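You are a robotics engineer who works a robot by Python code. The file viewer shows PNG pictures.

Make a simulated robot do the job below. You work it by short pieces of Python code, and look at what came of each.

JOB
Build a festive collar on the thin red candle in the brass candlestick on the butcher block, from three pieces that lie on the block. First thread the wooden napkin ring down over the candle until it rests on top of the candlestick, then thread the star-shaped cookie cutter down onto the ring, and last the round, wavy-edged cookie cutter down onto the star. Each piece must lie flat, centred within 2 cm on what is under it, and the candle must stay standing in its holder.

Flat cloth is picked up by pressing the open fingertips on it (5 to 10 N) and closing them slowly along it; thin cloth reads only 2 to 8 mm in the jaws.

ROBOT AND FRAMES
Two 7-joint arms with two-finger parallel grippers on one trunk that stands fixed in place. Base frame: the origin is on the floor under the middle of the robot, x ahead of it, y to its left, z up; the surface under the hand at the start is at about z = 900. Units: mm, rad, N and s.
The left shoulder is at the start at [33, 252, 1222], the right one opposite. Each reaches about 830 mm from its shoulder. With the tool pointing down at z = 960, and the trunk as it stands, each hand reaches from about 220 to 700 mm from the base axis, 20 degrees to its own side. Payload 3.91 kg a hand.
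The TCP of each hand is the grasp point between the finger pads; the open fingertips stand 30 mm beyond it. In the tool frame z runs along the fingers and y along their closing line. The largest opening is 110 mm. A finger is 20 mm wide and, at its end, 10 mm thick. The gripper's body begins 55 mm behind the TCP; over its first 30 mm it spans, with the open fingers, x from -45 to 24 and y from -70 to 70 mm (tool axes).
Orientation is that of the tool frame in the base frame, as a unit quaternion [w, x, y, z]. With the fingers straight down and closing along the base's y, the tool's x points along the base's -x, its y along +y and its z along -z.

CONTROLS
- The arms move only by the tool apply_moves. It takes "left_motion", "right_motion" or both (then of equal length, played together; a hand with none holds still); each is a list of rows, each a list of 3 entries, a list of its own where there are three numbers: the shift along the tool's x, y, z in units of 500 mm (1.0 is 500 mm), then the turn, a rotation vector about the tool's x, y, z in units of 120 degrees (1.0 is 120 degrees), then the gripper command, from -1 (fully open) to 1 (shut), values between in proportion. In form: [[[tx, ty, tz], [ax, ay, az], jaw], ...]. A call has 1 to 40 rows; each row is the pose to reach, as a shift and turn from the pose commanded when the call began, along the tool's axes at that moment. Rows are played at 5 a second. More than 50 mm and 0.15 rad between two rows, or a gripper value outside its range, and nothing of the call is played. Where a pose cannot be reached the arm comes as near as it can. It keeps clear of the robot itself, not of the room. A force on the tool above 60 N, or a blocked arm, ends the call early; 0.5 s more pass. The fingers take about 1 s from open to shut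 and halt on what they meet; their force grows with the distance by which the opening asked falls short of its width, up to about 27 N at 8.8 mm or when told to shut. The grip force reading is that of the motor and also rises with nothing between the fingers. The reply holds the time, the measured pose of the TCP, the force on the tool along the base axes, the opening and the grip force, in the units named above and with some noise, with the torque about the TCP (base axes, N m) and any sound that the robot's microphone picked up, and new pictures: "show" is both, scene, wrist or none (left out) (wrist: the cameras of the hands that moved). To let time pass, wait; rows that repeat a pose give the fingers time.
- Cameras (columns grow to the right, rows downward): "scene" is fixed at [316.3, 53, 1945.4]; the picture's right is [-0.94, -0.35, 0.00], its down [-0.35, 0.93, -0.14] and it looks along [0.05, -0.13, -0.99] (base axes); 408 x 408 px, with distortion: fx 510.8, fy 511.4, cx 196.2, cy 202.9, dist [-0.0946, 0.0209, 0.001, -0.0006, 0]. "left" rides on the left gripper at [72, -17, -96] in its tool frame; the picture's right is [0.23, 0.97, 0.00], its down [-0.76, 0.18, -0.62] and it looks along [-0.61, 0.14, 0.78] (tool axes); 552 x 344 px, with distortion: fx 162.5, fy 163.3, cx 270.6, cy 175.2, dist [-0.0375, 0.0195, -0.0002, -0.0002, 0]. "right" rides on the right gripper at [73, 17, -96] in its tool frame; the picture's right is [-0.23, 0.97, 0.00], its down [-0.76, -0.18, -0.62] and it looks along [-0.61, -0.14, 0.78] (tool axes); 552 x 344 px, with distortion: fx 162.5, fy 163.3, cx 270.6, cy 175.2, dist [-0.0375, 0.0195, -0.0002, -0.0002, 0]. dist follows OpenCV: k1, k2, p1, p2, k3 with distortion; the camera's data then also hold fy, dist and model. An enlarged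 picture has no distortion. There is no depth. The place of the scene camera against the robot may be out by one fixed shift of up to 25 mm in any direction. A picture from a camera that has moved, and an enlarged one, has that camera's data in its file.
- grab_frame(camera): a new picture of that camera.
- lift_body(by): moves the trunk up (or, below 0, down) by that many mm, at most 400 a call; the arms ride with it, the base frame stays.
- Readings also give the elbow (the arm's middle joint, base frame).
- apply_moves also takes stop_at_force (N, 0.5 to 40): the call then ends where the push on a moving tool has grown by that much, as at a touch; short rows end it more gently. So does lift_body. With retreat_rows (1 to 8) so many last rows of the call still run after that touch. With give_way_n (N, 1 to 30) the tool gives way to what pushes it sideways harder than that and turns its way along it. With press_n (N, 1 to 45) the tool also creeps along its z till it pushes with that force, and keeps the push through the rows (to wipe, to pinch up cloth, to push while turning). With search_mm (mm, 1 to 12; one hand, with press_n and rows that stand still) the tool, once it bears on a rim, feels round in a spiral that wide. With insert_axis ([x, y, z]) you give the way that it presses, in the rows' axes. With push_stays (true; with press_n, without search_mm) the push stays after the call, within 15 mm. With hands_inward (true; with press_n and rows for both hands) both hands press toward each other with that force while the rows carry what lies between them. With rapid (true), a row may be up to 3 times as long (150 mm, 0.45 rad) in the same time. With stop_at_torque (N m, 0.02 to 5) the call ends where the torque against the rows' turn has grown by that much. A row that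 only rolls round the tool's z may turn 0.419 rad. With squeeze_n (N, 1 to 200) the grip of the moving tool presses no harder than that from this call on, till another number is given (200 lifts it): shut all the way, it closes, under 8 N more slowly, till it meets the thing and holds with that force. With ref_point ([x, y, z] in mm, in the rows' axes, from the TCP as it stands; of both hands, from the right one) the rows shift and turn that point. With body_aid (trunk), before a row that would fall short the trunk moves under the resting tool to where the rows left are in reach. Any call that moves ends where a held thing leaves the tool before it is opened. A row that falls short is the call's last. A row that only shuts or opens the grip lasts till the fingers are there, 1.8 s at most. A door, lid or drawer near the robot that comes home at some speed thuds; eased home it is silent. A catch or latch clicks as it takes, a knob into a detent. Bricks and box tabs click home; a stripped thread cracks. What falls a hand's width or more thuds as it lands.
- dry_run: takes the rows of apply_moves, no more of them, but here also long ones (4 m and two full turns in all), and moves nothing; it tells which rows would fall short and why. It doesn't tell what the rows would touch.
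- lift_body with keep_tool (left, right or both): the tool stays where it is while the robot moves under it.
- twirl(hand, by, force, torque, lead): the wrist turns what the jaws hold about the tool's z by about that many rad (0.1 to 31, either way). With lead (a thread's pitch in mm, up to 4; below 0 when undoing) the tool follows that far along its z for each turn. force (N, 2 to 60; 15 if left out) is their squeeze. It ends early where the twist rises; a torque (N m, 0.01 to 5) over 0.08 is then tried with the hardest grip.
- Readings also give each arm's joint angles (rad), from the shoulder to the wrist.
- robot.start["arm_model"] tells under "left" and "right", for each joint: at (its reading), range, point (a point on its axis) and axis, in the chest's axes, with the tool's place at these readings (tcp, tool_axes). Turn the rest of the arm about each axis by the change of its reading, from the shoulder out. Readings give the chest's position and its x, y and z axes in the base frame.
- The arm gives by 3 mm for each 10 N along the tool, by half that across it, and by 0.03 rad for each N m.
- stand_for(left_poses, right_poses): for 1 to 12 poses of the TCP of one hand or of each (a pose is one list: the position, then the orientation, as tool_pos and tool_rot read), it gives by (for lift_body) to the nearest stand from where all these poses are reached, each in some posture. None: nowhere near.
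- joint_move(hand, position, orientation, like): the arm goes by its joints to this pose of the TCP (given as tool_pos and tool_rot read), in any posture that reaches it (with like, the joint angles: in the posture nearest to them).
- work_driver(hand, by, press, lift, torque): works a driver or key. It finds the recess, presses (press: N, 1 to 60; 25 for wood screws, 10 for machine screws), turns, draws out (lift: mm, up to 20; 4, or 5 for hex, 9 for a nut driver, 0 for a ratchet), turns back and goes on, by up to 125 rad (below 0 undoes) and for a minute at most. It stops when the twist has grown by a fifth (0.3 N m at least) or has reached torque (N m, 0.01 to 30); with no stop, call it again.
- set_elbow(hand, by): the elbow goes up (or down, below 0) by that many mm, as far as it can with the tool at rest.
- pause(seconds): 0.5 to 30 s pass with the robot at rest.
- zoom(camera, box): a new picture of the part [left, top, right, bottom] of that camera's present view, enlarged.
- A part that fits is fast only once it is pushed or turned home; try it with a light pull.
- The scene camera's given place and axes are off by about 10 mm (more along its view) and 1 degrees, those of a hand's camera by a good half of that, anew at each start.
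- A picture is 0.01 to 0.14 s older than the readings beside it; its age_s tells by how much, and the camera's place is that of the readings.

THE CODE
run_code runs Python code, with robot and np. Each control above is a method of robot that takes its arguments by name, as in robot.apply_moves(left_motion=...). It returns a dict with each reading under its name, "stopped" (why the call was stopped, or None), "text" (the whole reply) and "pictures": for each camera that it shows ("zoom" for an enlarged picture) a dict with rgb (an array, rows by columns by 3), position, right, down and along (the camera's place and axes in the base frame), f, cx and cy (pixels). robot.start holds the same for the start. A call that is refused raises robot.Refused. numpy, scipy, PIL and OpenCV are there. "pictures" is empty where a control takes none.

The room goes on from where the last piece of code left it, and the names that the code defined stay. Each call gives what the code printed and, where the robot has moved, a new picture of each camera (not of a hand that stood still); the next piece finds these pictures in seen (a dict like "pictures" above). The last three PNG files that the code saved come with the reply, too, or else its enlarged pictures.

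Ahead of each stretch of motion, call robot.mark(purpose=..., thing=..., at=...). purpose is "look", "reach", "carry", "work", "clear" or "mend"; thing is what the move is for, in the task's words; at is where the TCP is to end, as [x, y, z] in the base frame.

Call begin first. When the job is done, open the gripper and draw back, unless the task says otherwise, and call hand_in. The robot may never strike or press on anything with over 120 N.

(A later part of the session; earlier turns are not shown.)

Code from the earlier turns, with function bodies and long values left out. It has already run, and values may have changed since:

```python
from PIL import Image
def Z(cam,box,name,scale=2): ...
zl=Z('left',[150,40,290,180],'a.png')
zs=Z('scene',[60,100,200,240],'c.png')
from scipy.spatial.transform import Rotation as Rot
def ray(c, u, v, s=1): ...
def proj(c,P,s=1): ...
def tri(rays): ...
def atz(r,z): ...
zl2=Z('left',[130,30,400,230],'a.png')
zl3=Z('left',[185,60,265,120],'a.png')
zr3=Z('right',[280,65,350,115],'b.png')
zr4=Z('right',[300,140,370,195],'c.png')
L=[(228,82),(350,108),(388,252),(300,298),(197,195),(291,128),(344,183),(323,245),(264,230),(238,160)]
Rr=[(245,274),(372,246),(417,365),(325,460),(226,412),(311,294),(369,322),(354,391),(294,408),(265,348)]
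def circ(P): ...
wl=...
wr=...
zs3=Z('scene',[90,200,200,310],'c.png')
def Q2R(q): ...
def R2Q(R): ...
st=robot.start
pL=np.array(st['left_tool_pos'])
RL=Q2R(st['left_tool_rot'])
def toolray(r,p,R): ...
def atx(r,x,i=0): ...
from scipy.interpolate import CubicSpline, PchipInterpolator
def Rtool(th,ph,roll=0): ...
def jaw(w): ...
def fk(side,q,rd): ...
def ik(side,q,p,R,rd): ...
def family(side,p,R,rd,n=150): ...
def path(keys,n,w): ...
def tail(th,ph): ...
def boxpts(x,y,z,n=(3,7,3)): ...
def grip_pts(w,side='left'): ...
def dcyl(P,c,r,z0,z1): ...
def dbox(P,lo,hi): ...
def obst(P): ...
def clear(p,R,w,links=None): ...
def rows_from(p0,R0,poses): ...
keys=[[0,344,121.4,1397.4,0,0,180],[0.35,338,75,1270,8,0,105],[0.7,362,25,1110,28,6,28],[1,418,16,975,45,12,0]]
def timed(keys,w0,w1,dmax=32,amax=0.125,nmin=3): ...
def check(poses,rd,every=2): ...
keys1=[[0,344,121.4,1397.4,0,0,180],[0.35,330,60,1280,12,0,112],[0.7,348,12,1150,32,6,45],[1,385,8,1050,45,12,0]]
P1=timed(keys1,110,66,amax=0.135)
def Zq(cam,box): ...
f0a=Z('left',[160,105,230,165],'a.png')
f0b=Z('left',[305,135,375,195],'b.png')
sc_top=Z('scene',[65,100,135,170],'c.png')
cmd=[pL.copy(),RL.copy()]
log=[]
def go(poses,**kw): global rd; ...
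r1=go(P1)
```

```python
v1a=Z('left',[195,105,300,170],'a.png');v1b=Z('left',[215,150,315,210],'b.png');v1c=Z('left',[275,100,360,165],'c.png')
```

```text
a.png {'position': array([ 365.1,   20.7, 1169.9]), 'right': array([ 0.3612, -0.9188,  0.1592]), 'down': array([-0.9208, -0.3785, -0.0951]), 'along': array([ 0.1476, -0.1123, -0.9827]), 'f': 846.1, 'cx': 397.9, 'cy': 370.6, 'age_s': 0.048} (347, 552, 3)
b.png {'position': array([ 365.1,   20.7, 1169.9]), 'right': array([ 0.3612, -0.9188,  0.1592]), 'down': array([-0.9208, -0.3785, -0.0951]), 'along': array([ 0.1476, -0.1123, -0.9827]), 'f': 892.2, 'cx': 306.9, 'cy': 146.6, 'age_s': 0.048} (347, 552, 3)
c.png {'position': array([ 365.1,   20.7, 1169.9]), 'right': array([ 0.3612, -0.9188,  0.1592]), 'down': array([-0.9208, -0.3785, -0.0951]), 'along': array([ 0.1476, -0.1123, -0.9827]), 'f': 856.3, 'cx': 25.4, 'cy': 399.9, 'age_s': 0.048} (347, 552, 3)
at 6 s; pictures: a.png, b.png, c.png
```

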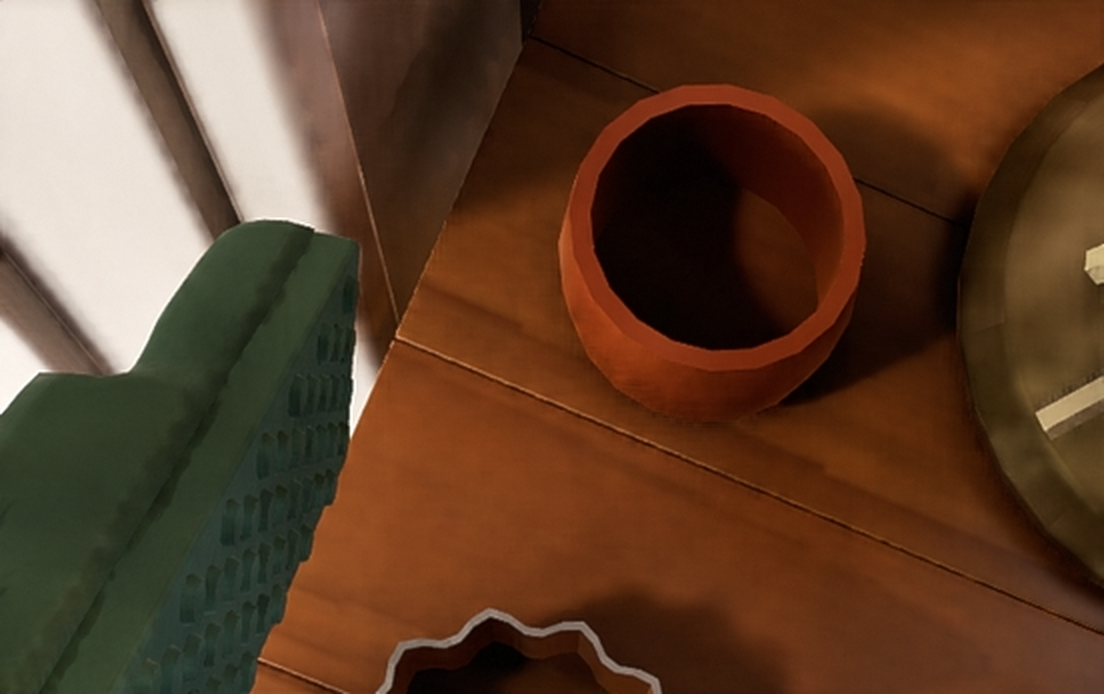

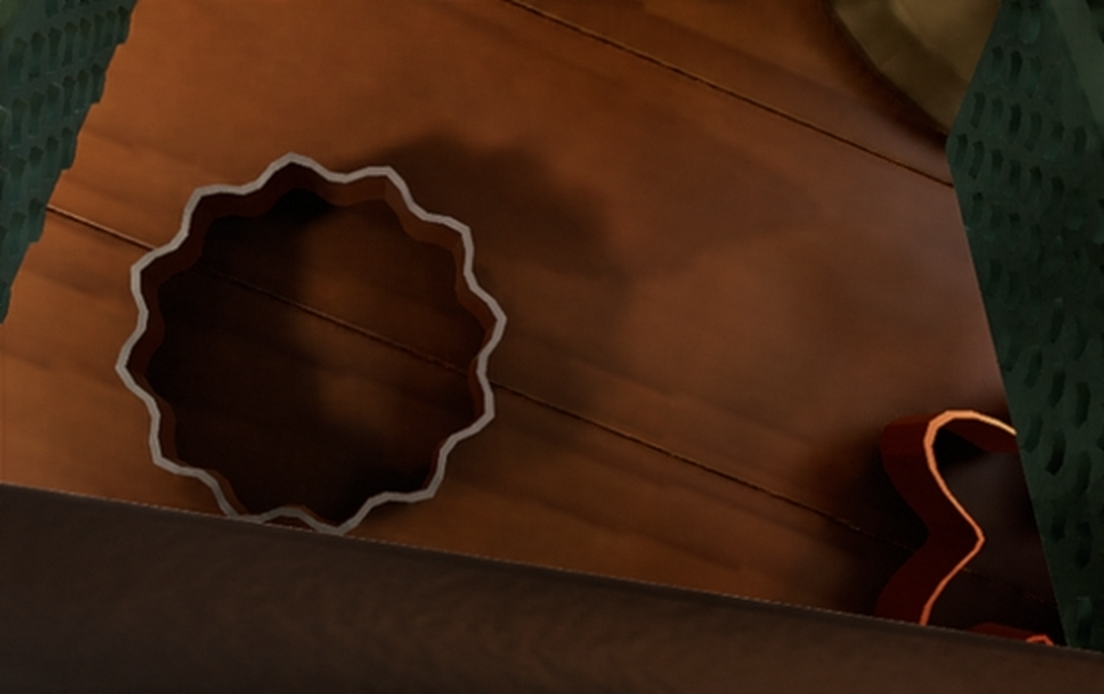

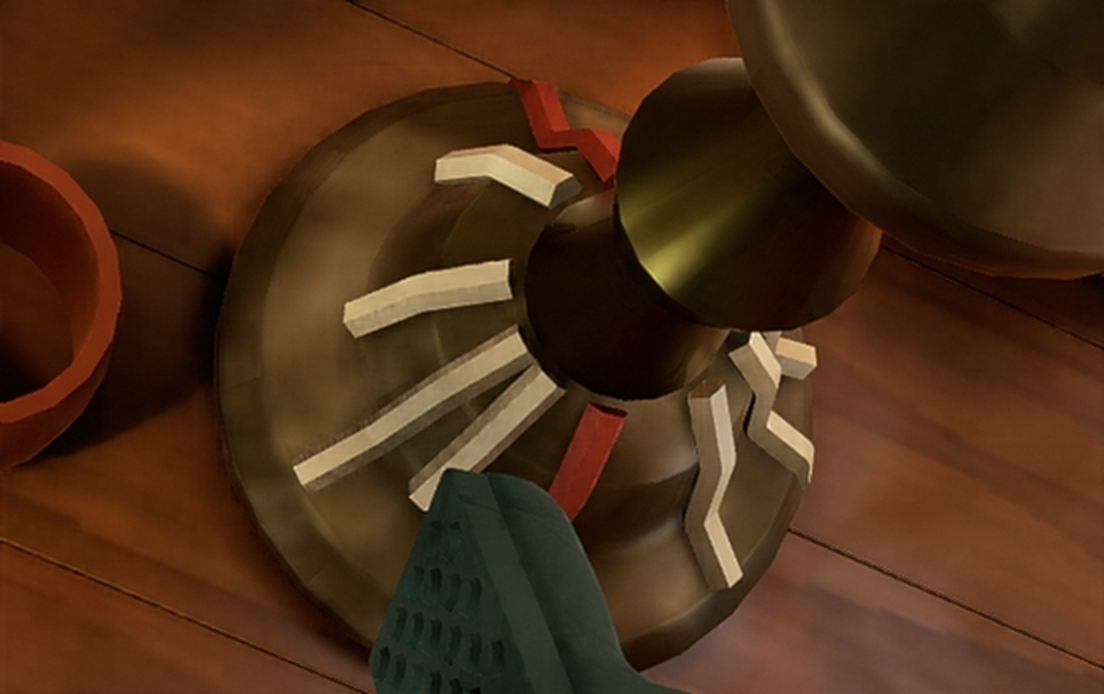

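```python
from scipy.optimize import least_squares
def axes(c): 
    M=np.c_[c['right'],c['down'],c['along']];U,_,Vt=np.linalg.svd(M);return U@Vt
def corr(c,x):
    M=axes(c);M2=M@Rot.from_rotvec(x[3:6]).as_matrix();d=dict(c)
    d['position']=np.array(c['position'])+M@x[:3];d['right'],d['down'],d['along']=M2.T;return d
def relcam(c,r):
    p=np.array(r['left_tool_pos']);R=Q2R(r['left_tool_rot']);return R.T@(c['position']-p),R.T@axes(c)
print(relcam(f0a,st),relcam(v1a,r1))
tc=(relcam(f0a,st)[0]+relcam(v1a,r1)[0])/2;Mc=Rot.from_matrix([relcam(f0a,st)[1],relcam(v1a,r1)[1]]).mean().as_matrix()
def intool(c):
    d=dict(c);d['position']=tc;d['right'],d['down'],d['along']=Mc.T;return d
OBS=[]  # name, cam id, picture, u,v
def ob(n,*a):
    for cid,c,uv in a: OBS.append((n,cid,c,uv))
w1={7:(387,171),8:(465,229),9:(501,320),10:(489,415),11:(432,493),0:(339,531),2:(157,460),3:(121,368),4:(136,272),5:(196,193),6:(292,158)}
WP=np.array([atz(ray(zl3,*p,2),907) for p in wl])
for i,p in enumerate(wl): ob(f'w{i}',(0,zl3,p))
for p in wr: ob(f'w{np.argmin(np.linalg.norm(WP-atz(ray(zr3,*p,2),907),axis=1))}',(1,zr3,p))
for i,p in w1.items(): ob(f'w{i}',(0,v1b,p))
for i,p in {7:(493,281),8:(521,242),9:(569,223),10:(619,229),11:(659,260),0:(677,305),1:(673,355)}.items(): ob(f'w{i}',(2,zs3,p))
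for i,(a,b) in enumerate(zip(L,Rr)):
    if i>=5: ob(f's{i}',(0,zl3,a),(1,zr3,b))
ob('s6',(0,v1b,(981,539)),(2,zs,(710,561)));ob('s5',(2,zs,(749,533)));ob('s7',(2,zs,(670,531)));ob('s8',(2,zs,(690,486)));ob('s9',(2,zs,(738,488)))
ob('d1',(0,zl3,(503,505)),(1,zr3,(546,575)),(0,v1c,(298,472)),(2,zs,(460,599)))
ob('d2',(0,zl3,(505,594)),(0,v1c,(346,318)),(2,zs,(389,580)))
ob('d3',(0,f0a,(830,171)),(0,v1c,(436,168)),(2,zs,(316,534)))
ob('d4',(0,zl3,(260,492)),(0,v1c,(733,584)),(1,zr3,(298,680)),(2,zs,(503,399)))
ob('e2',(0,v1a,(397,338)),(0,zl3,(847,484)),(1,zr3,(896,382)))
ob('e3',(0,v1a,(527,36)),(0,zl3,(826,660)),(1,zr3,(888,590)))
FOBS=[(f0a,(627,197),1,-55),(f0a,(638,440),-1,-55),(f0b,(452,158),1,55),(f0b,(348,358),-1,55),(v1a,(359,241),1,-33.1),(v1a,(349,445),-1,-33.1),(v1c,(446,468),1,33.1),(v1c,(369,660),-1,33.1)]
def BA(usef=True,verbose=True):
    names=sorted({o[0] for o in OBS});ix={n:i for i,n in enumerate(names)}
    X0=np.array([tri([ray(c,*uv,2) for n_,cid,c,uv in OBS if n_==n])[0] for n in names])
    def res(x):
        cc=x[:18].reshape(3,6);X=x[21:].reshape(-1,3);r=[];cache={}
        for n,cid,c,uv in OBS:
            if id(c) not in cache: cache[id(c)]=corr(c,cc[cid])
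            r+=list((proj(cache[id(c)],X[ix[n]],2)[0]-uv)/2.0)
        if usef:
            for c,uv,sx,y in FOBS:
                r+=list((proj(corr(intool(c),cc[0]),[sx*(10+x[18]),y+np.sign(y)*x[19],30+x[20]],2)[0]-uv)/4.0)
        r+=list(cc[0]/[4,4,4,.007,.007,.007])+list(cc[1]/[4,4,4,.007,.007,.007])+list(cc[2]/[15,15,15,.015,.015,.015])+[x[18]/2,x[19]/1,x[20]/1]
        return np.array(r)
    s=least_squares(res,np.r_[np.zeros(21),X0.ravel()],x_scale='jac',loss='soft_l1')
    cc=s.x[:18].reshape(3,6);X=dict(zip(names,s.x[21:].reshape(-1,3)))
    if verbose:
        print('rms',np.sqrt(np.mean(s.fun**2)).round(2),'max',np.abs(s.fun).max().round(1));print(cc.round(4),s.x[18:21].round(2),'cam in tool',(tc+Mc@cc[0,:3]).round(1))
        print({k:v.round(1).tolist() for k,v in X.items()})
    return cc,X
BA(False);CC,X=BA()
```

```text
(array([ 72.80725419, -17.9       , -96.44580725]), array([[ 0.22642971, -0.76251516, -0.60605298],
       [ 0.9740274 ,  0.17756063,  0.14050928],
       [ 0.00047069, -0.62212768,  0.78291566]])) (array([ 71.94374038, -17.76403214, -96.90880962]), array([[ 0.22700896, -0.76329438, -0.60485422],
       [ 0.97389265,  0.17802554,  0.14085456],
       [ 0.00016601, -0.62103833,  0.78378018]]))
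rms 0.5 max 2.0
[[ 3.462   2.7342  7.8664 -0.0002 -0.0093  0.003 ]
 [ 0.9296  5.1115 -4.1471 -0.0057  0.0092 -0.0009]
 [ 1.133   6.74   29.033  -0.0126  0.0045 -0.0019]] [ 0. -0.  0.] cam in tool [ 66.3 -12.9 -92.2]
{'d1': [463.5, -28.0, 912.6], 'd2': [488.4, -25.9, 915.7], 'd3': [518.2, -31.1, 914.5], 'd4': [474.8, -98.6, 915.4], 'e2': [439.5, 69.9, 896.2], 'e3': [495.1, 70.8, 894.8], 's5': [378.5, -84.0, 918.9], 's6': [387.8, -70.4, 921.0], 's7': [403.6, -75.7, 920.2], 's8': [403.6, -91.6, 920.6], 's9': [388.0, -97.1, 921.2], 'w0': [356.8, 12.8, 919.1], 'w1': [353.0, 25.6, 921.9], 'w10': [378.5, -0.1, 920.6], 'w11': [365.9, 3.3, 920.0], 'w2': [356.9, 38.4, 919.4], 'w3': [366.4, 47.6, 919.4], 'w4': [379.0, 50.6, 920.3], 'w5': [391.9, 47.6, 918.9], 'w6': [401.1, 37.8, 919.5], 'w7': [404.5, 25.1, 918.5], 'w8': [401.1, 12.4, 919.3], 'w9': [391.3, 3.1, 919.6]}
rms 0.56 max 2.4
[[ 5.8628  5.3664  5.8093  0.0034 -0.0157  0.005 ]
 [-1.7736  4.9997 -8.0177 -0.0067  0.009   0.0012]
 [ 0.546   5.7663 24.7181 -0.0127  0.0072  0.0003]] [-0.56  0.43  0.43] cam in tool [ 66.1 -10.4 -95.5]
{'d1': [462.2, -29.4, 913.9], 'd2': [486.9, -27.2, 917.5], 'd3': [516.6, -32.5, 916.5], 'd4': [473.4, -100.3, 916.1], 'e2': [438.3, 69.0, 897.7], 'e3': [493.8, 69.6, 897.2], 's5': [376.7, -85.5, 920.0], 's6': [386.1, -71.8, 921.8], 's7': [401.8, -77.2, 921.4], 's8': [401.8, -93.2, 921.8], 's9': [386.1, -98.6, 922.4], 'w0': [355.2, 11.8, 919.9], 'w1': [351.5, 24.7, 922.4], 'w10': [377.0, -1.2, 921.5], 'w11': [364.3, 2.2, 920.8], 'w2': [355.4, 37.4, 920.2], 'w3': [365.0, 46.7, 920.0], 'w4': [377.6, 49.7, 921.0], 'w5': [390.6, 46.7, 919.6], 'w6': [399.8, 36.8, 920.2], 'w7': [403.2, 24.0, 919.4], 'w8': [399.7, 11.2, 920.3], 'w9': [389.8, 1.9, 920.6]}
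at 6 s; pictures: none, as the robot has not moved
```

```python
def C_(c,cid=0): return corr(c,CC[cid])
def fitcirc(views,x0):
    rs=[ray(C_(c,cid),*p,2) for cid,c,ps in views for p in ps]
    def f(x):
        return [np.linalg.norm((o+d*(x[2]-o[2])/d[2])[:2]-x[:2])-x[3] for o,d in rs]
    s=least_squares(f,x0);return s.x.round(1),np.abs(s.fun).max().round(2)
print('ring top inner',fitcirc([(0,v1a,[(730,105),(680,106),(633,129),(600,172),(591,225),(606,280),(645,325),(698,349),(752,349),(798,326),(830,283),(843,236),(838,186),(812,144),(775,118)]),(1,zr3,[(785,477),(838,535),(755,620),(698,565)]),(0,zl3,[(686,504),(750,570),(690,632),(625,565)])],[465,26,925,18]))
for zz in (920,925,930):
    print(zz,'top outer',circ([atz(ray(C_(v1a),*p,2),zz) for p in [(730,85),(680,86),(640,100),(600,135),(573,190),(570,235),(590,292),(640,350),(700,368),(760,367),(808,345),(850,295),(865,240),(858,190),(825,130),(780,100)]]))
for zz in (900,905,910):
    print(zz,'foot',circ([atz(ray(C_(v1c),*p,2),zz) for p in [(500,83),(420,92),(330,137),(262,208),(225,290),(217,380),(235,480),(290,575),(365,655),(740,605),(790,525),(660,662)]]),circ([atz(ray(C_(zl3),*p,2),zz) for p in [(237,540),(268,447),(350,403),(432,416),(520,478),(568,555),(581,620)]]))
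print('dish',fitcirc([(1,zr4,[(520,150),(450,168),(385,225),(350,290),(352,345),(390,390),(450,413),(500,413),(625,352)]),(2,sc_top,[(440,257),(525,274),(640,362),(679,515),(655,610),(580,700),(410,757),(260,705),(176,570),(186,420)])],[492,-60,1220,30]))
for zz in (1320,1330,1340,1350):
    print(zz,circ([atz(ray(C_(sc_top,2),*p,2),zz) for p in [(243,141),(275,160),(293,190),(290,235),(262,268),(225,281),(188,276),(160,252),(146,215)]]))
# door frame edges as vertical planes
def vplane(a,b):
    A=np.array([a[1][:2],-b[1][:2]]).T;t=np.linalg.solve(A,b[0][:2]-a[0][:2]);return (a[0]+a[1]*t[0])[:2].round(1)
print('frame',atz(ray(C_(zl3),1000,158,2),0),atz(ray(C_(zl3),1025,156,2),0),atz(ray(C_(zl),815,170,2),0))
for p in [(320,10),(398,320),(240,10),(370,360),(150,10),(95,10)]:
    o,d=ray(C_(v1a),*p,2);print(p,[(o+d*(x-o[0])/d[0]).round(0) for x in (435,450)])
o,d=ray(C_(zl2),415,565,2);print([(o+d*(x-o[0])/d[0]).round(0) for x in (435,450)])
```

```text
ring top inner (array([465.2,  27.5, 925.2,  18.8]), np.float64(0.65))
920 top outer (array([467.5,  27.8]), np.float64(22.4), np.float64(0.6))
925 top outer (array([465.3,  27.5]), np.float64(21.9), np.float64(0.6))
930 top outer (array([463.2,  27.2]), np.float64(21.5), np.float64(0.6))
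900 foot (array([497.1, -61.5]), np.float64(52.6), np.float64(1.6)) (array([497.9, -61.4]), np.float64(52.8), np.float64(0.7))
905 foot (array([494.5, -60.2]), np.float64(51.6), np.float64(1.6)) (array([496.1, -59.9]), np.float64(52.4), np.float64(0.6))
910 foot (array([492. , -58.8]), np.float64(50.7), np.float64(1.5)) (array([494.2, -58.5]), np.float64(52.0), np.float64(0.6))
dish (array([ 494.3,  -61.5, 1230.5,   30.6]), np.float64(1.08))
1320 (array([503.6, -68.9]), np.float64(7.8), np.float64(0.1))
1330 (array([500.4, -66.9]), np.float64(7.7), np.float64(0.1))
1340 (array([497.3, -64.8]), np.float64(7.6), np.float64(0.1))
1350 (array([494.1, -62.7]), np.float64(7.4), np.float64(0.1))
frame [448.1  79.9   0. ] [443.3  96.6   0. ] [436.3 148.5   0. ]
(320, 10) [array([ 435.,   65., 1005.]), array([450.,  76., 972.])]
(398, 320) [array([435.,  66., 919.]), array([450.,  77., 867.])]
(240, 10) [array([435.,  75., 998.]), array([450.,  88., 963.])]
(370, 360) [array([435.,  73., 891.]), array([450.,  85., 834.])]
(150, 10) [array([435.,  86., 989.]), array([450., 102., 952.])]
(95, 10) [array([435.,  94., 982.]), array([450., 111., 944.])]
[array([ 435.,   83., 1343.]), array([ 450.,   81., 1329.])]
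at 6 s; pictures: none, as the robot has not moved
```

```python
s1=Z('scene',[0,180,228,408],'a.png');r1v=Z('right',[300,0,552,344],'b.png');v1d=Z('left',[0,0,290,180],'c.png')
for p in [(1000,158),(1025,156),(1095,168),(1102,155)]: print(atz(ray(C_(zl3),*p,2),0))
for p in [(815,168),(838,172),(840,181),(868,186),(880,195)]: print(atz(ray(C_(zl),*p,2),0))
q=rd['left_joint angles']
for p in [(385,8,1050),(415,16,1012),(441,23,975),(451.3,25,931)]:
    q,e,P=ik('left',q,np.array(p,float),Rtool(45,10),rd);print(q.round(2),P[3].round(0),P[4].round(0),P[5].round(0))
```

```text
a.png {'position': array([ 316.3,   53. , 1945.4]), 'right': array([-0.9351, -0.3545,  0.    ]), 'down': array([-0.3509,  0.9257, -0.1415]), 'along': array([ 0.0502, -0.1323, -0.9899]), 'f': 890.8, 'cx': 351.6, 'cy': 40.7, 'age_s': 0.026} (408, 408, 3)
b.png {'position': array([ 248.3, -155.8, 1539.2]), 'right': array([0.2272, 0.9738, 0.0008]), 'down': array([ 0.7619, -0.1783,  0.6226]), 'along': array([ 0.6065, -0.1408, -0.7825]), 'f': 161.7, 'cx': 245.1, 'cy': 176.3, 'age_s': 0.049} (347, 552, 3)
c.png {'position': array([ 365.1,   20.7, 1169.9]), 'right': array([ 0.3612, -0.9188,  0.1592]), 'down': array([-0.9208, -0.3785, -0.0951]), 'along': array([ 0.1476, -0.1123, -0.9827]), 'f': 309.5, 'cx': 506.0, 'cy': 337.3, 'age_s': 0.048} (347, 552, 3)
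[448.1  79.9   0. ]
[443.3  96.6   0. ]
[439.8 145.5   0. ]
[431.3 148.5   0. ]
[433.6 147.9   0. ]
[431.1 185.    0. ]
[442.4 191.1   0. ]
[439.4 236.9   0. ]
[447.4 259.3   0. ]
[ 2.46 -0.08 -2.12  2.19 -1.95  1.33  2.49] [ 313.  199. 1398.] [ 310.  119. 1333.] [ 253.  -15. 1184.]
[ 2.37 -0.09 -2.23  2.11 -2.06  1.28  2.49] [ 328.  200. 1371.] [ 331.  124. 1302.] [ 283.   -7. 1146.]
[ 2.29 -0.09 -2.33  2.03 -2.15  1.23  2.5 ] [ 341.  199. 1343.] [ 349.  127. 1270.] [ 309.   -0. 1109.]
[ 2.18 -0.12 -2.4   1.94 -2.24  1.21  2.53] [ 351.  190. 1307.] [ 359.  123. 1231.] [ 319.    2. 1065.]
at 6 s; pictures: a.png, b.png, c.png
```

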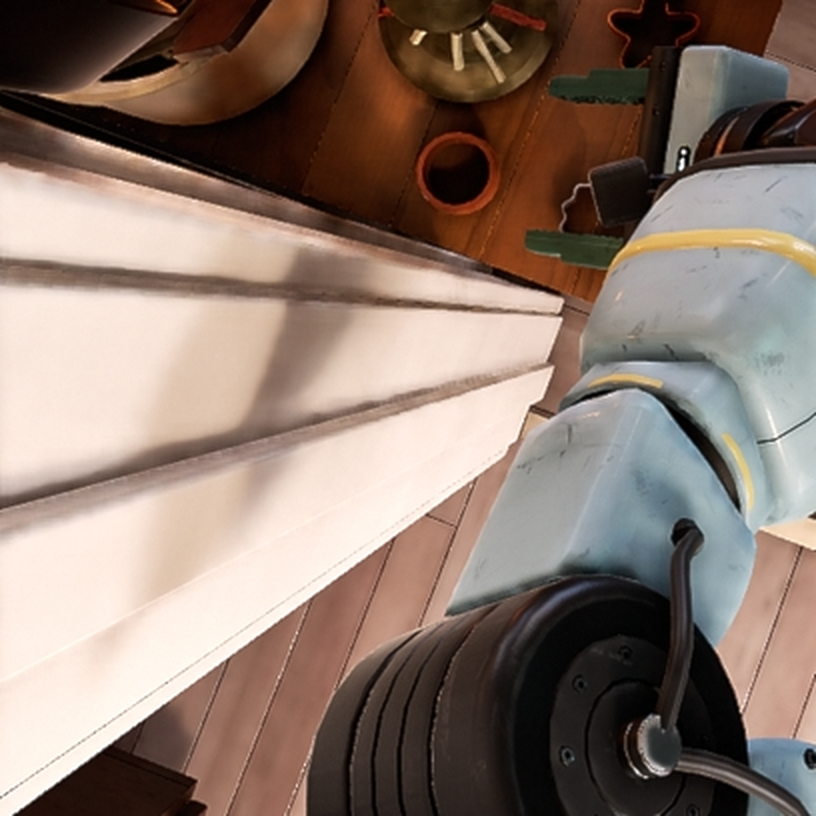

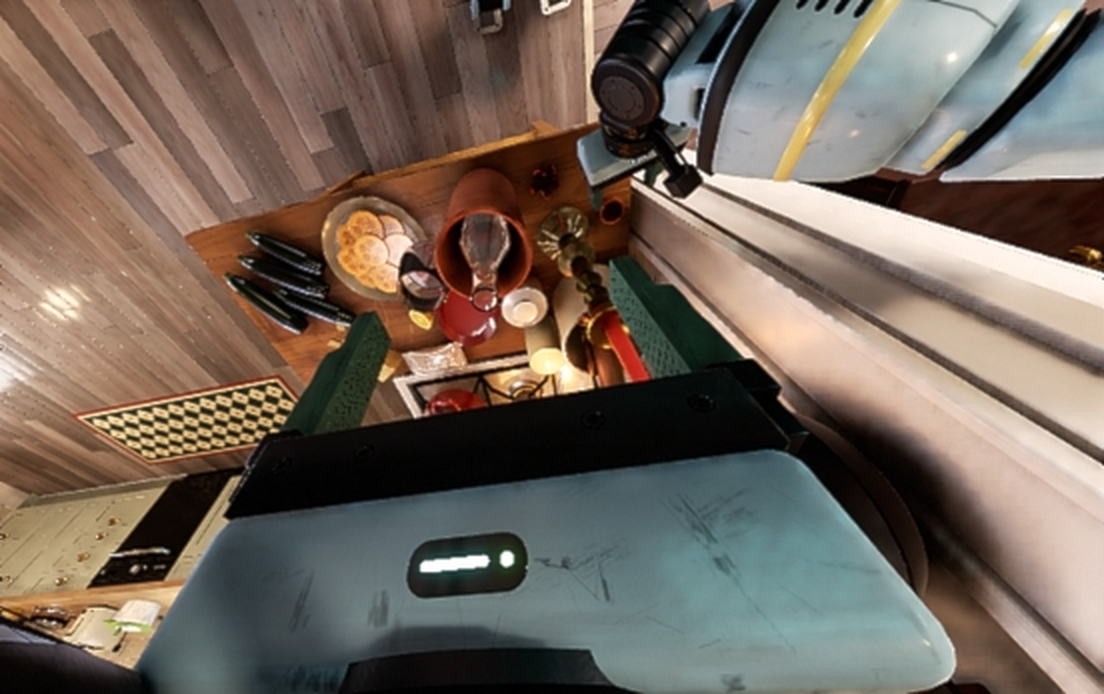

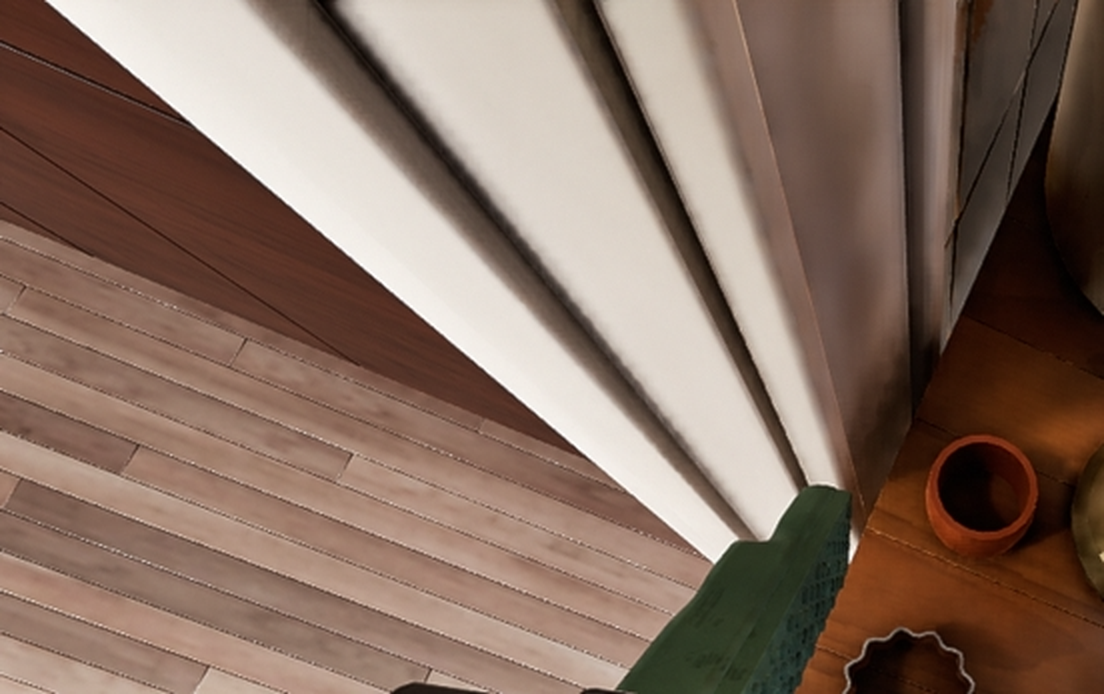

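```python
from PIL import ImageDraw
def cylpts(c,a,r,h0,h1,n=24):
    a=a/np.linalg.norm(a);u=np.cross(a,[0.3,0.1,1]);u/=np.linalg.norm(u);v=np.cross(a,u);t=np.linspace(0,2*np.pi,n,endpoint=False)
    return np.vstack([c+a*h+r*(np.outer(np.cos(t),u)+np.outer(np.sin(t),v)) for h in (h0,h1)])
def armpts(q,r):
    p,R,P,A=fk('left',q,r);f=P[5]-P[4];f/=np.linalg.norm(f)
    return cylpts(P[3],A[3],48,-52,52),cylpts(P[4],f,52,0,0),cylpts(P[4],f,66,50,130)
def overlay(c,cid,Ps,name,s=2):
    im=Image.fromarray(c['rgb']);im=im.resize((im.width*s,im.height*s),Image.LANCZOS);d=ImageDraw.Draw(im)
    for P,col in zip(Ps,['lime','cyan','yellow','magenta','blue','white']*3):
        for u,v in proj(C_(c,cid),P,s): d.ellipse([u-1.5,v-1.5,u+1.5,v+1.5],fill=col)
    im.save(name)
AP=armpts(rd['left_joint angles'],rd)
fr=np.array([[x,y,z_] for x,y in [(449,78),(443,96),(431,148),(431,187),(442,238)] for z_ in range(0,1600,50)],float)
overlay(s1,2,list(AP)+[fr],'a.png');overlay(r1v,1,list(AP)+[fr],'b.png')
def dframe(P): return np.minimum.reduce([dbox(P,(449,77,0),(900,260,2200)),dbox(P,(441,95,0),(900,240,2200)),dbox(P,(430,147,0),(900,188,2200))]).min().round()
for th,ph in ((45,10),(50,10),(52,8)):
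  for like in ([2.3,-0.3,-2.55,1.9,-2.1,1.0,2.7],[2.18,-0.12,-2.4,1.94,-2.24,1.21,2.53],[1.91,0.06,-2.17,1.91,-2.39,1.48,2.32],[1.6,0.2,-1.85,1.91,-2.6,1.7,2.0]):
    q,e,P=ik('left',like,np.array([451.3,25,931]),Rtool(th,ph),rd);print(th,q.round(2),P[3].round(0),[dframe(a) for a in armpts(q,rd)])
```

```text
45 [ 2.33 -0.31 -2.55  1.94 -2.16  1.    2.7 ] [ 321.  134. 1344.] [np.float64(42.0), np.float64(52.0), np.float64(48.0)]
45 [ 2.18 -0.12 -2.4   1.94 -2.24  1.21  2.53] [ 351.  191. 1307.] [np.float64(28.0), np.float64(27.0), np.float64(28.0)]
45 [ 1.94  0.08 -2.16  1.94 -2.39  1.46  2.29] [ 367.  254. 1236.] [np.float64(27.0), np.float64(8.0), np.float64(18.0)]
45 [ 1.62  0.23 -1.85  1.94 -2.62  1.68  2.  ] [ 354.  299. 1140.] [np.float64(40.0), np.float64(17.0), np.float64(16.0)]
50 [ 2.31 -0.35 -2.57  1.95 -2.21  1.09  2.77] [ 319.  121. 1336.] [np.float64(44.0), np.float64(60.0), np.float64(57.0)]
50 [ 2.17 -0.16 -2.42  1.95 -2.3   1.29  2.6 ] [ 349.  178. 1302.] [np.float64(22.0), np.float64(36.0), np.float64(35.0)]
50 [ 1.93  0.05 -2.2   1.95 -2.46  1.52  2.35] [ 367.  244. 1232.] [np.float64(23.0), np.float64(13.0), np.float64(25.0)]
50 [ 1.62  0.21 -1.89  1.95 -2.71  1.72  2.04] [ 354.  293. 1138.] [np.float64(37.0), np.float64(21.0), np.float64(23.0)]
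52 [ 2.29 -0.34 -2.57  1.97 -2.27  1.14  2.78] [ 323.  125. 1331.] [np.float64(40.0), np.float64(58.0), np.float64(56.0)]
52 [ 2.16 -0.17 -2.44  1.97 -2.35  1.31  2.62] [ 349.  175. 1301.] [np.float64(21.0), np.float64(38.0), np.float64(38.0)]
52 [ 1.94  0.04 -2.22  1.97 -2.51  1.53  2.36] [ 367.  243. 1233.] [np.float64(22.0), np.float64(15.0), np.float64(27.0)]
52 [ 1.63  0.21 -1.92  1.97 -2.75  1.71  2.04] [ 354.  294. 1139.] [np.float64(37.0), np.float64(23.0), np.float64(25.0)]
at 6 s; pictures: a.png, b.png
```

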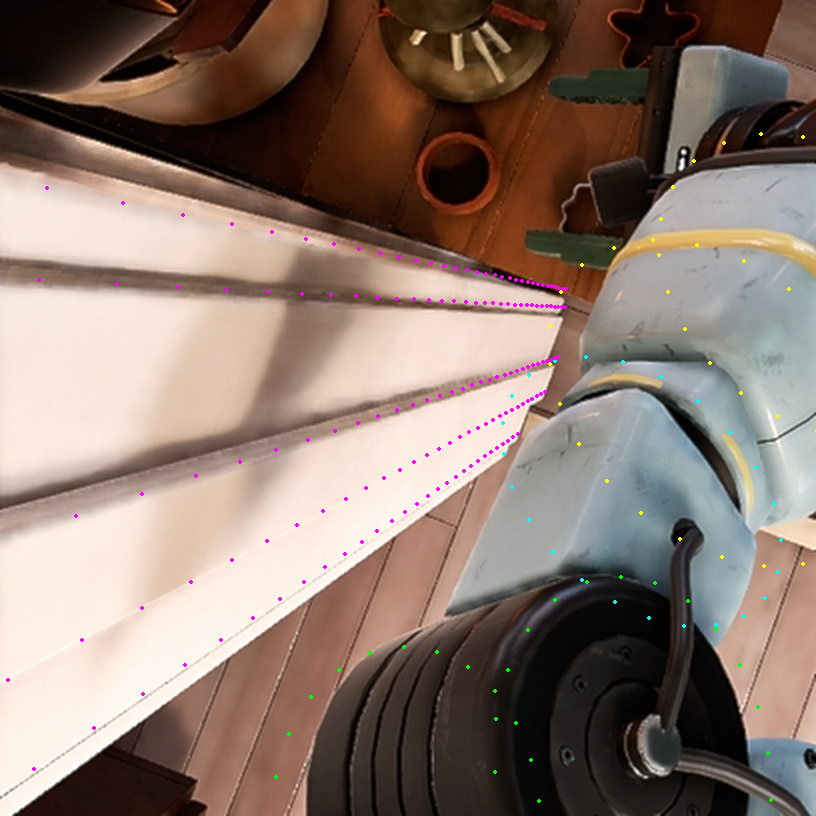

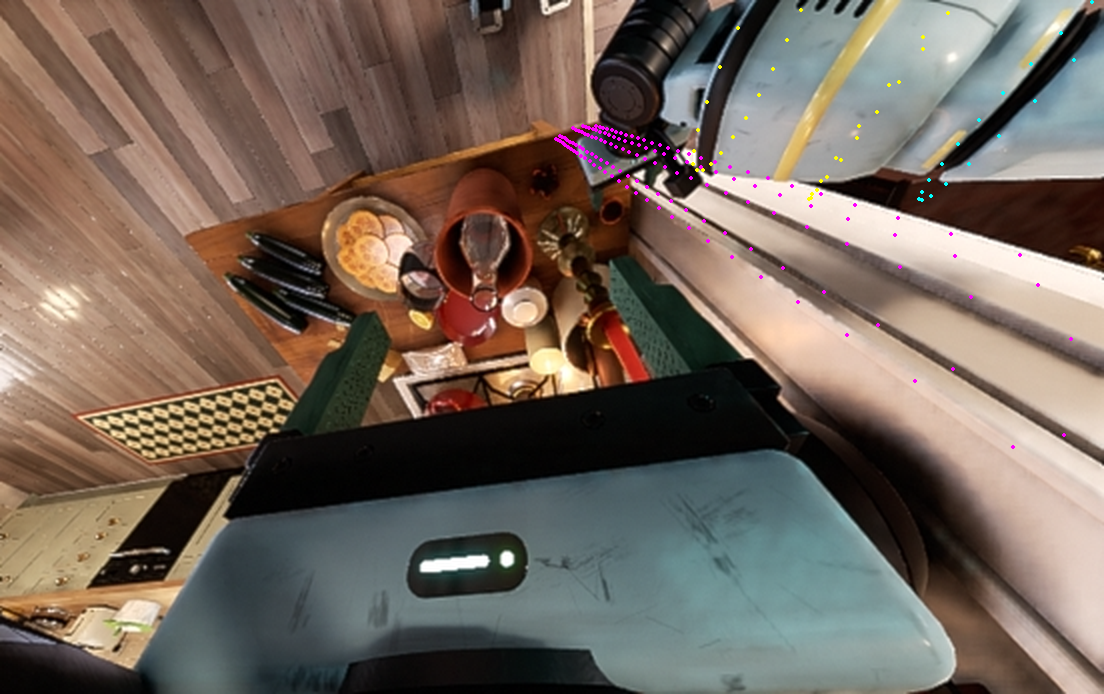

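```python
ZT=898
robot.mark(purpose="reach",thing="wooden napkin ring",at=[451,25,931])
P2=timed([[0,385,8,1050,45,12,0],[0.5,418,17,1015,45,11,0],[1,441,23.3,972,45,10,0]],66,60,dmax=25)
r2=go(P2)
v2a=Z('left',[205,105,335,190],'a.png');v2b=Z('left',[280,95,410,190],'b.png')
```

```text
clock: 7.8
left_tool_pos: [441.9, 22.5, 972.8]
left_tool_rot: [-0.032, 0.921, 0.081, 0.379]
left_contact_force: [-0.3, -0.2, 0.2]
left_wrist_torque: [0.05, 0.0, 0.0]
left_finger_gap: 60.0
left_grasp_force: 0.1
left_joint angles: [2.199, -0.019, -2.253, 2.025, -2.203, 1.325, 2.426]
left_elbow: [351.3, 224.5, 1316.8]
right_tool_pos: [322.1, -173.3, 1443.8]
right_tool_rot: [0.0, 0.0, 1.0, 0.0]
right_contact_force: [0.0, -0.4, -0.2]
right_wrist_torque: [0.0, 0.01, 0.01]
right_finger_gap: 109.7
right_grasp_force: 0.0
right_joint angles: [2.929, 0.552, -1.744, 1.497, -0.649, 2.011, -2.059]
right_elbow: [178.7, -401.5, 1482.6]
left joints allow a turn about the tool's z of: [1.047, -1.396]
trunk travel left (down, up): [-476.0, 38.0]
chest position: [14.7, -0.2, 1226.7]
chest axes: [[0.9608, 0.0, -0.2773], [0.0, 1.0, 0.0], [0.2773, 0.0, 0.9608]]
aim [441.   23.3 972. ] rot err [-0.0033  0.0043 -0.0001]
a.png {'position': array([ 420.8,   38. , 1091.7]), 'right': array([ 0.3287, -0.9303,  0.1627]), 'down': array([-0.9335, -0.3461, -0.0931]), 'along': array([ 0.143 , -0.1213, -0.9823]), 'f': 659.5, 'cx': 278.5, 'cy': 286.5, 'age_s': 0.047} (347, 552, 3)
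b.png {'position': array([ 420.8,   38.3, 1091.6]), 'right': array([ 0.3286, -0.9303,  0.163 ]), 'down': array([-0.9336, -0.346 , -0.0926]), 'along': array([ 0.1426, -0.1218, -0.9823]), 'f': 585.2, 'cx': 3.4, 'cy': 292.3, 'age_s': 0.047} (347, 552, 3)
at 8 s; pictures: scene, left, a.png, b.png
```

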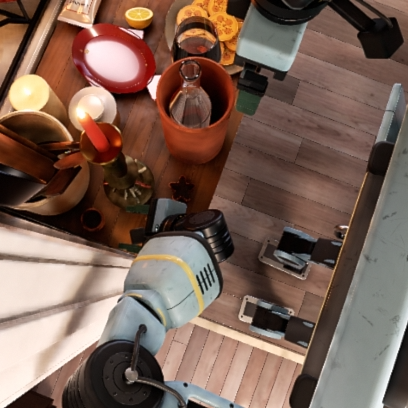

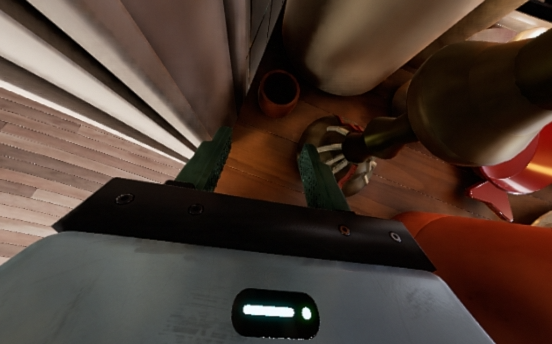

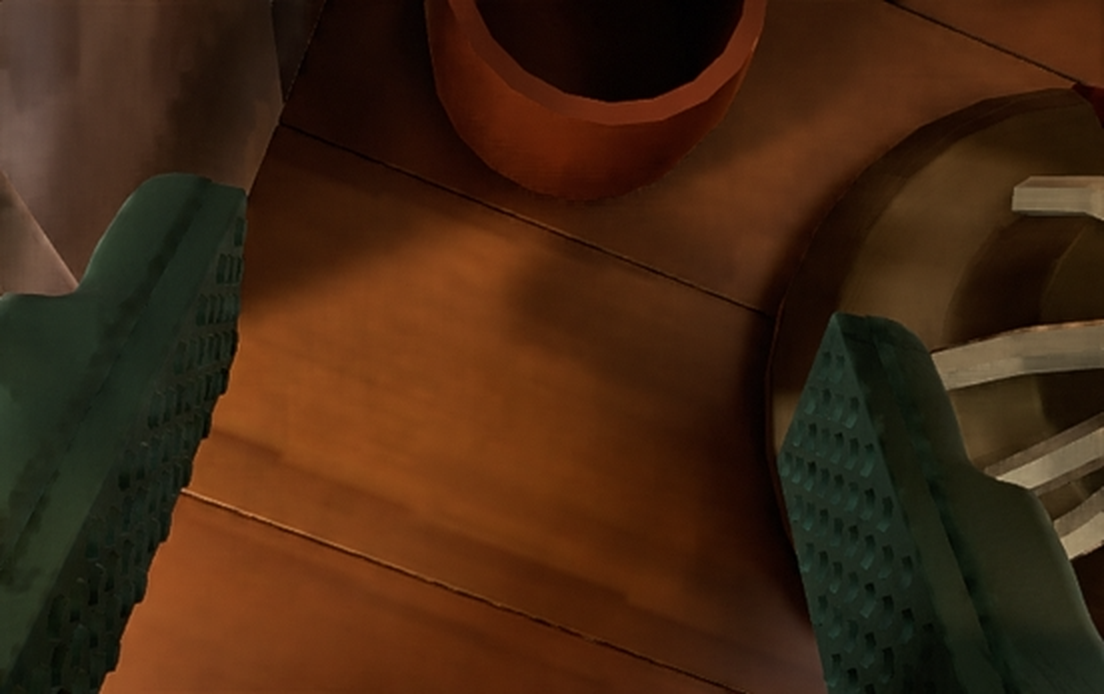

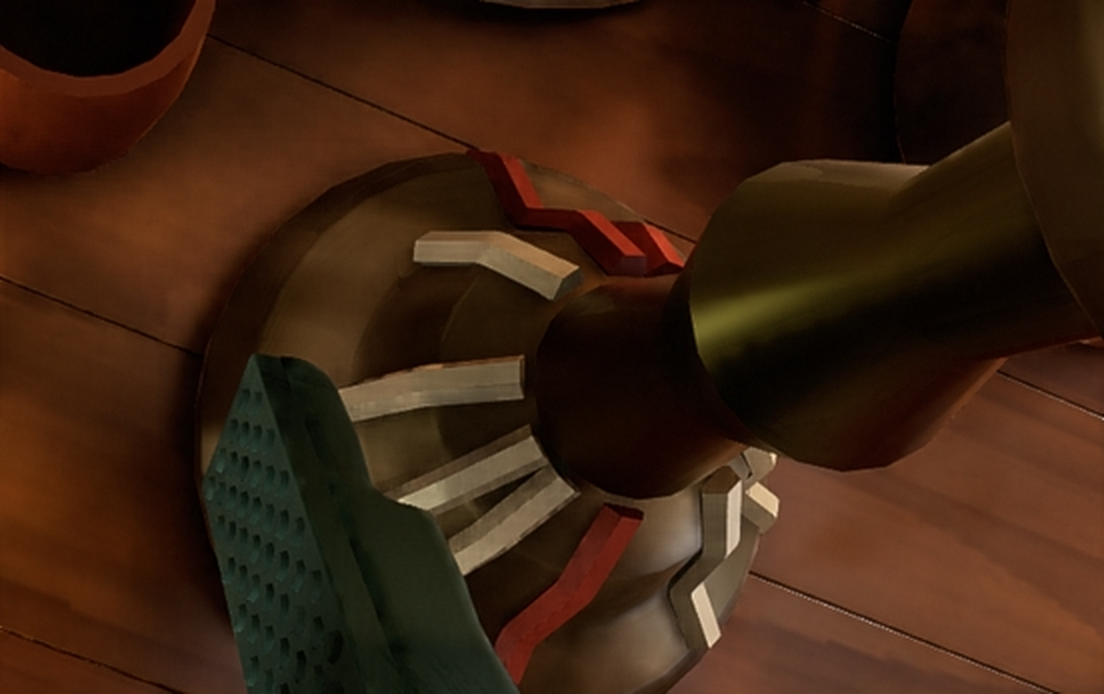

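```python
def ZB(cam,box,name,g=0.6):
    z=robot.zoom(camera=cam, box=box)['pictures']['zoom']
    im=Image.fromarray((255*(z['rgb']/255.)**g).astype(np.uint8));im.resize((im.width*2,im.height*2),Image.LANCZOS).save(name);return z
v2c=ZB('left',[230,60,330,125],'a.png');s2=ZB('scene',[40,130,200,290],'b.png');v2d=ZB('left',[170,0,470,190],'c.png')
```

```text
at 8 s; pictures: a.png, b.png, c.png
```

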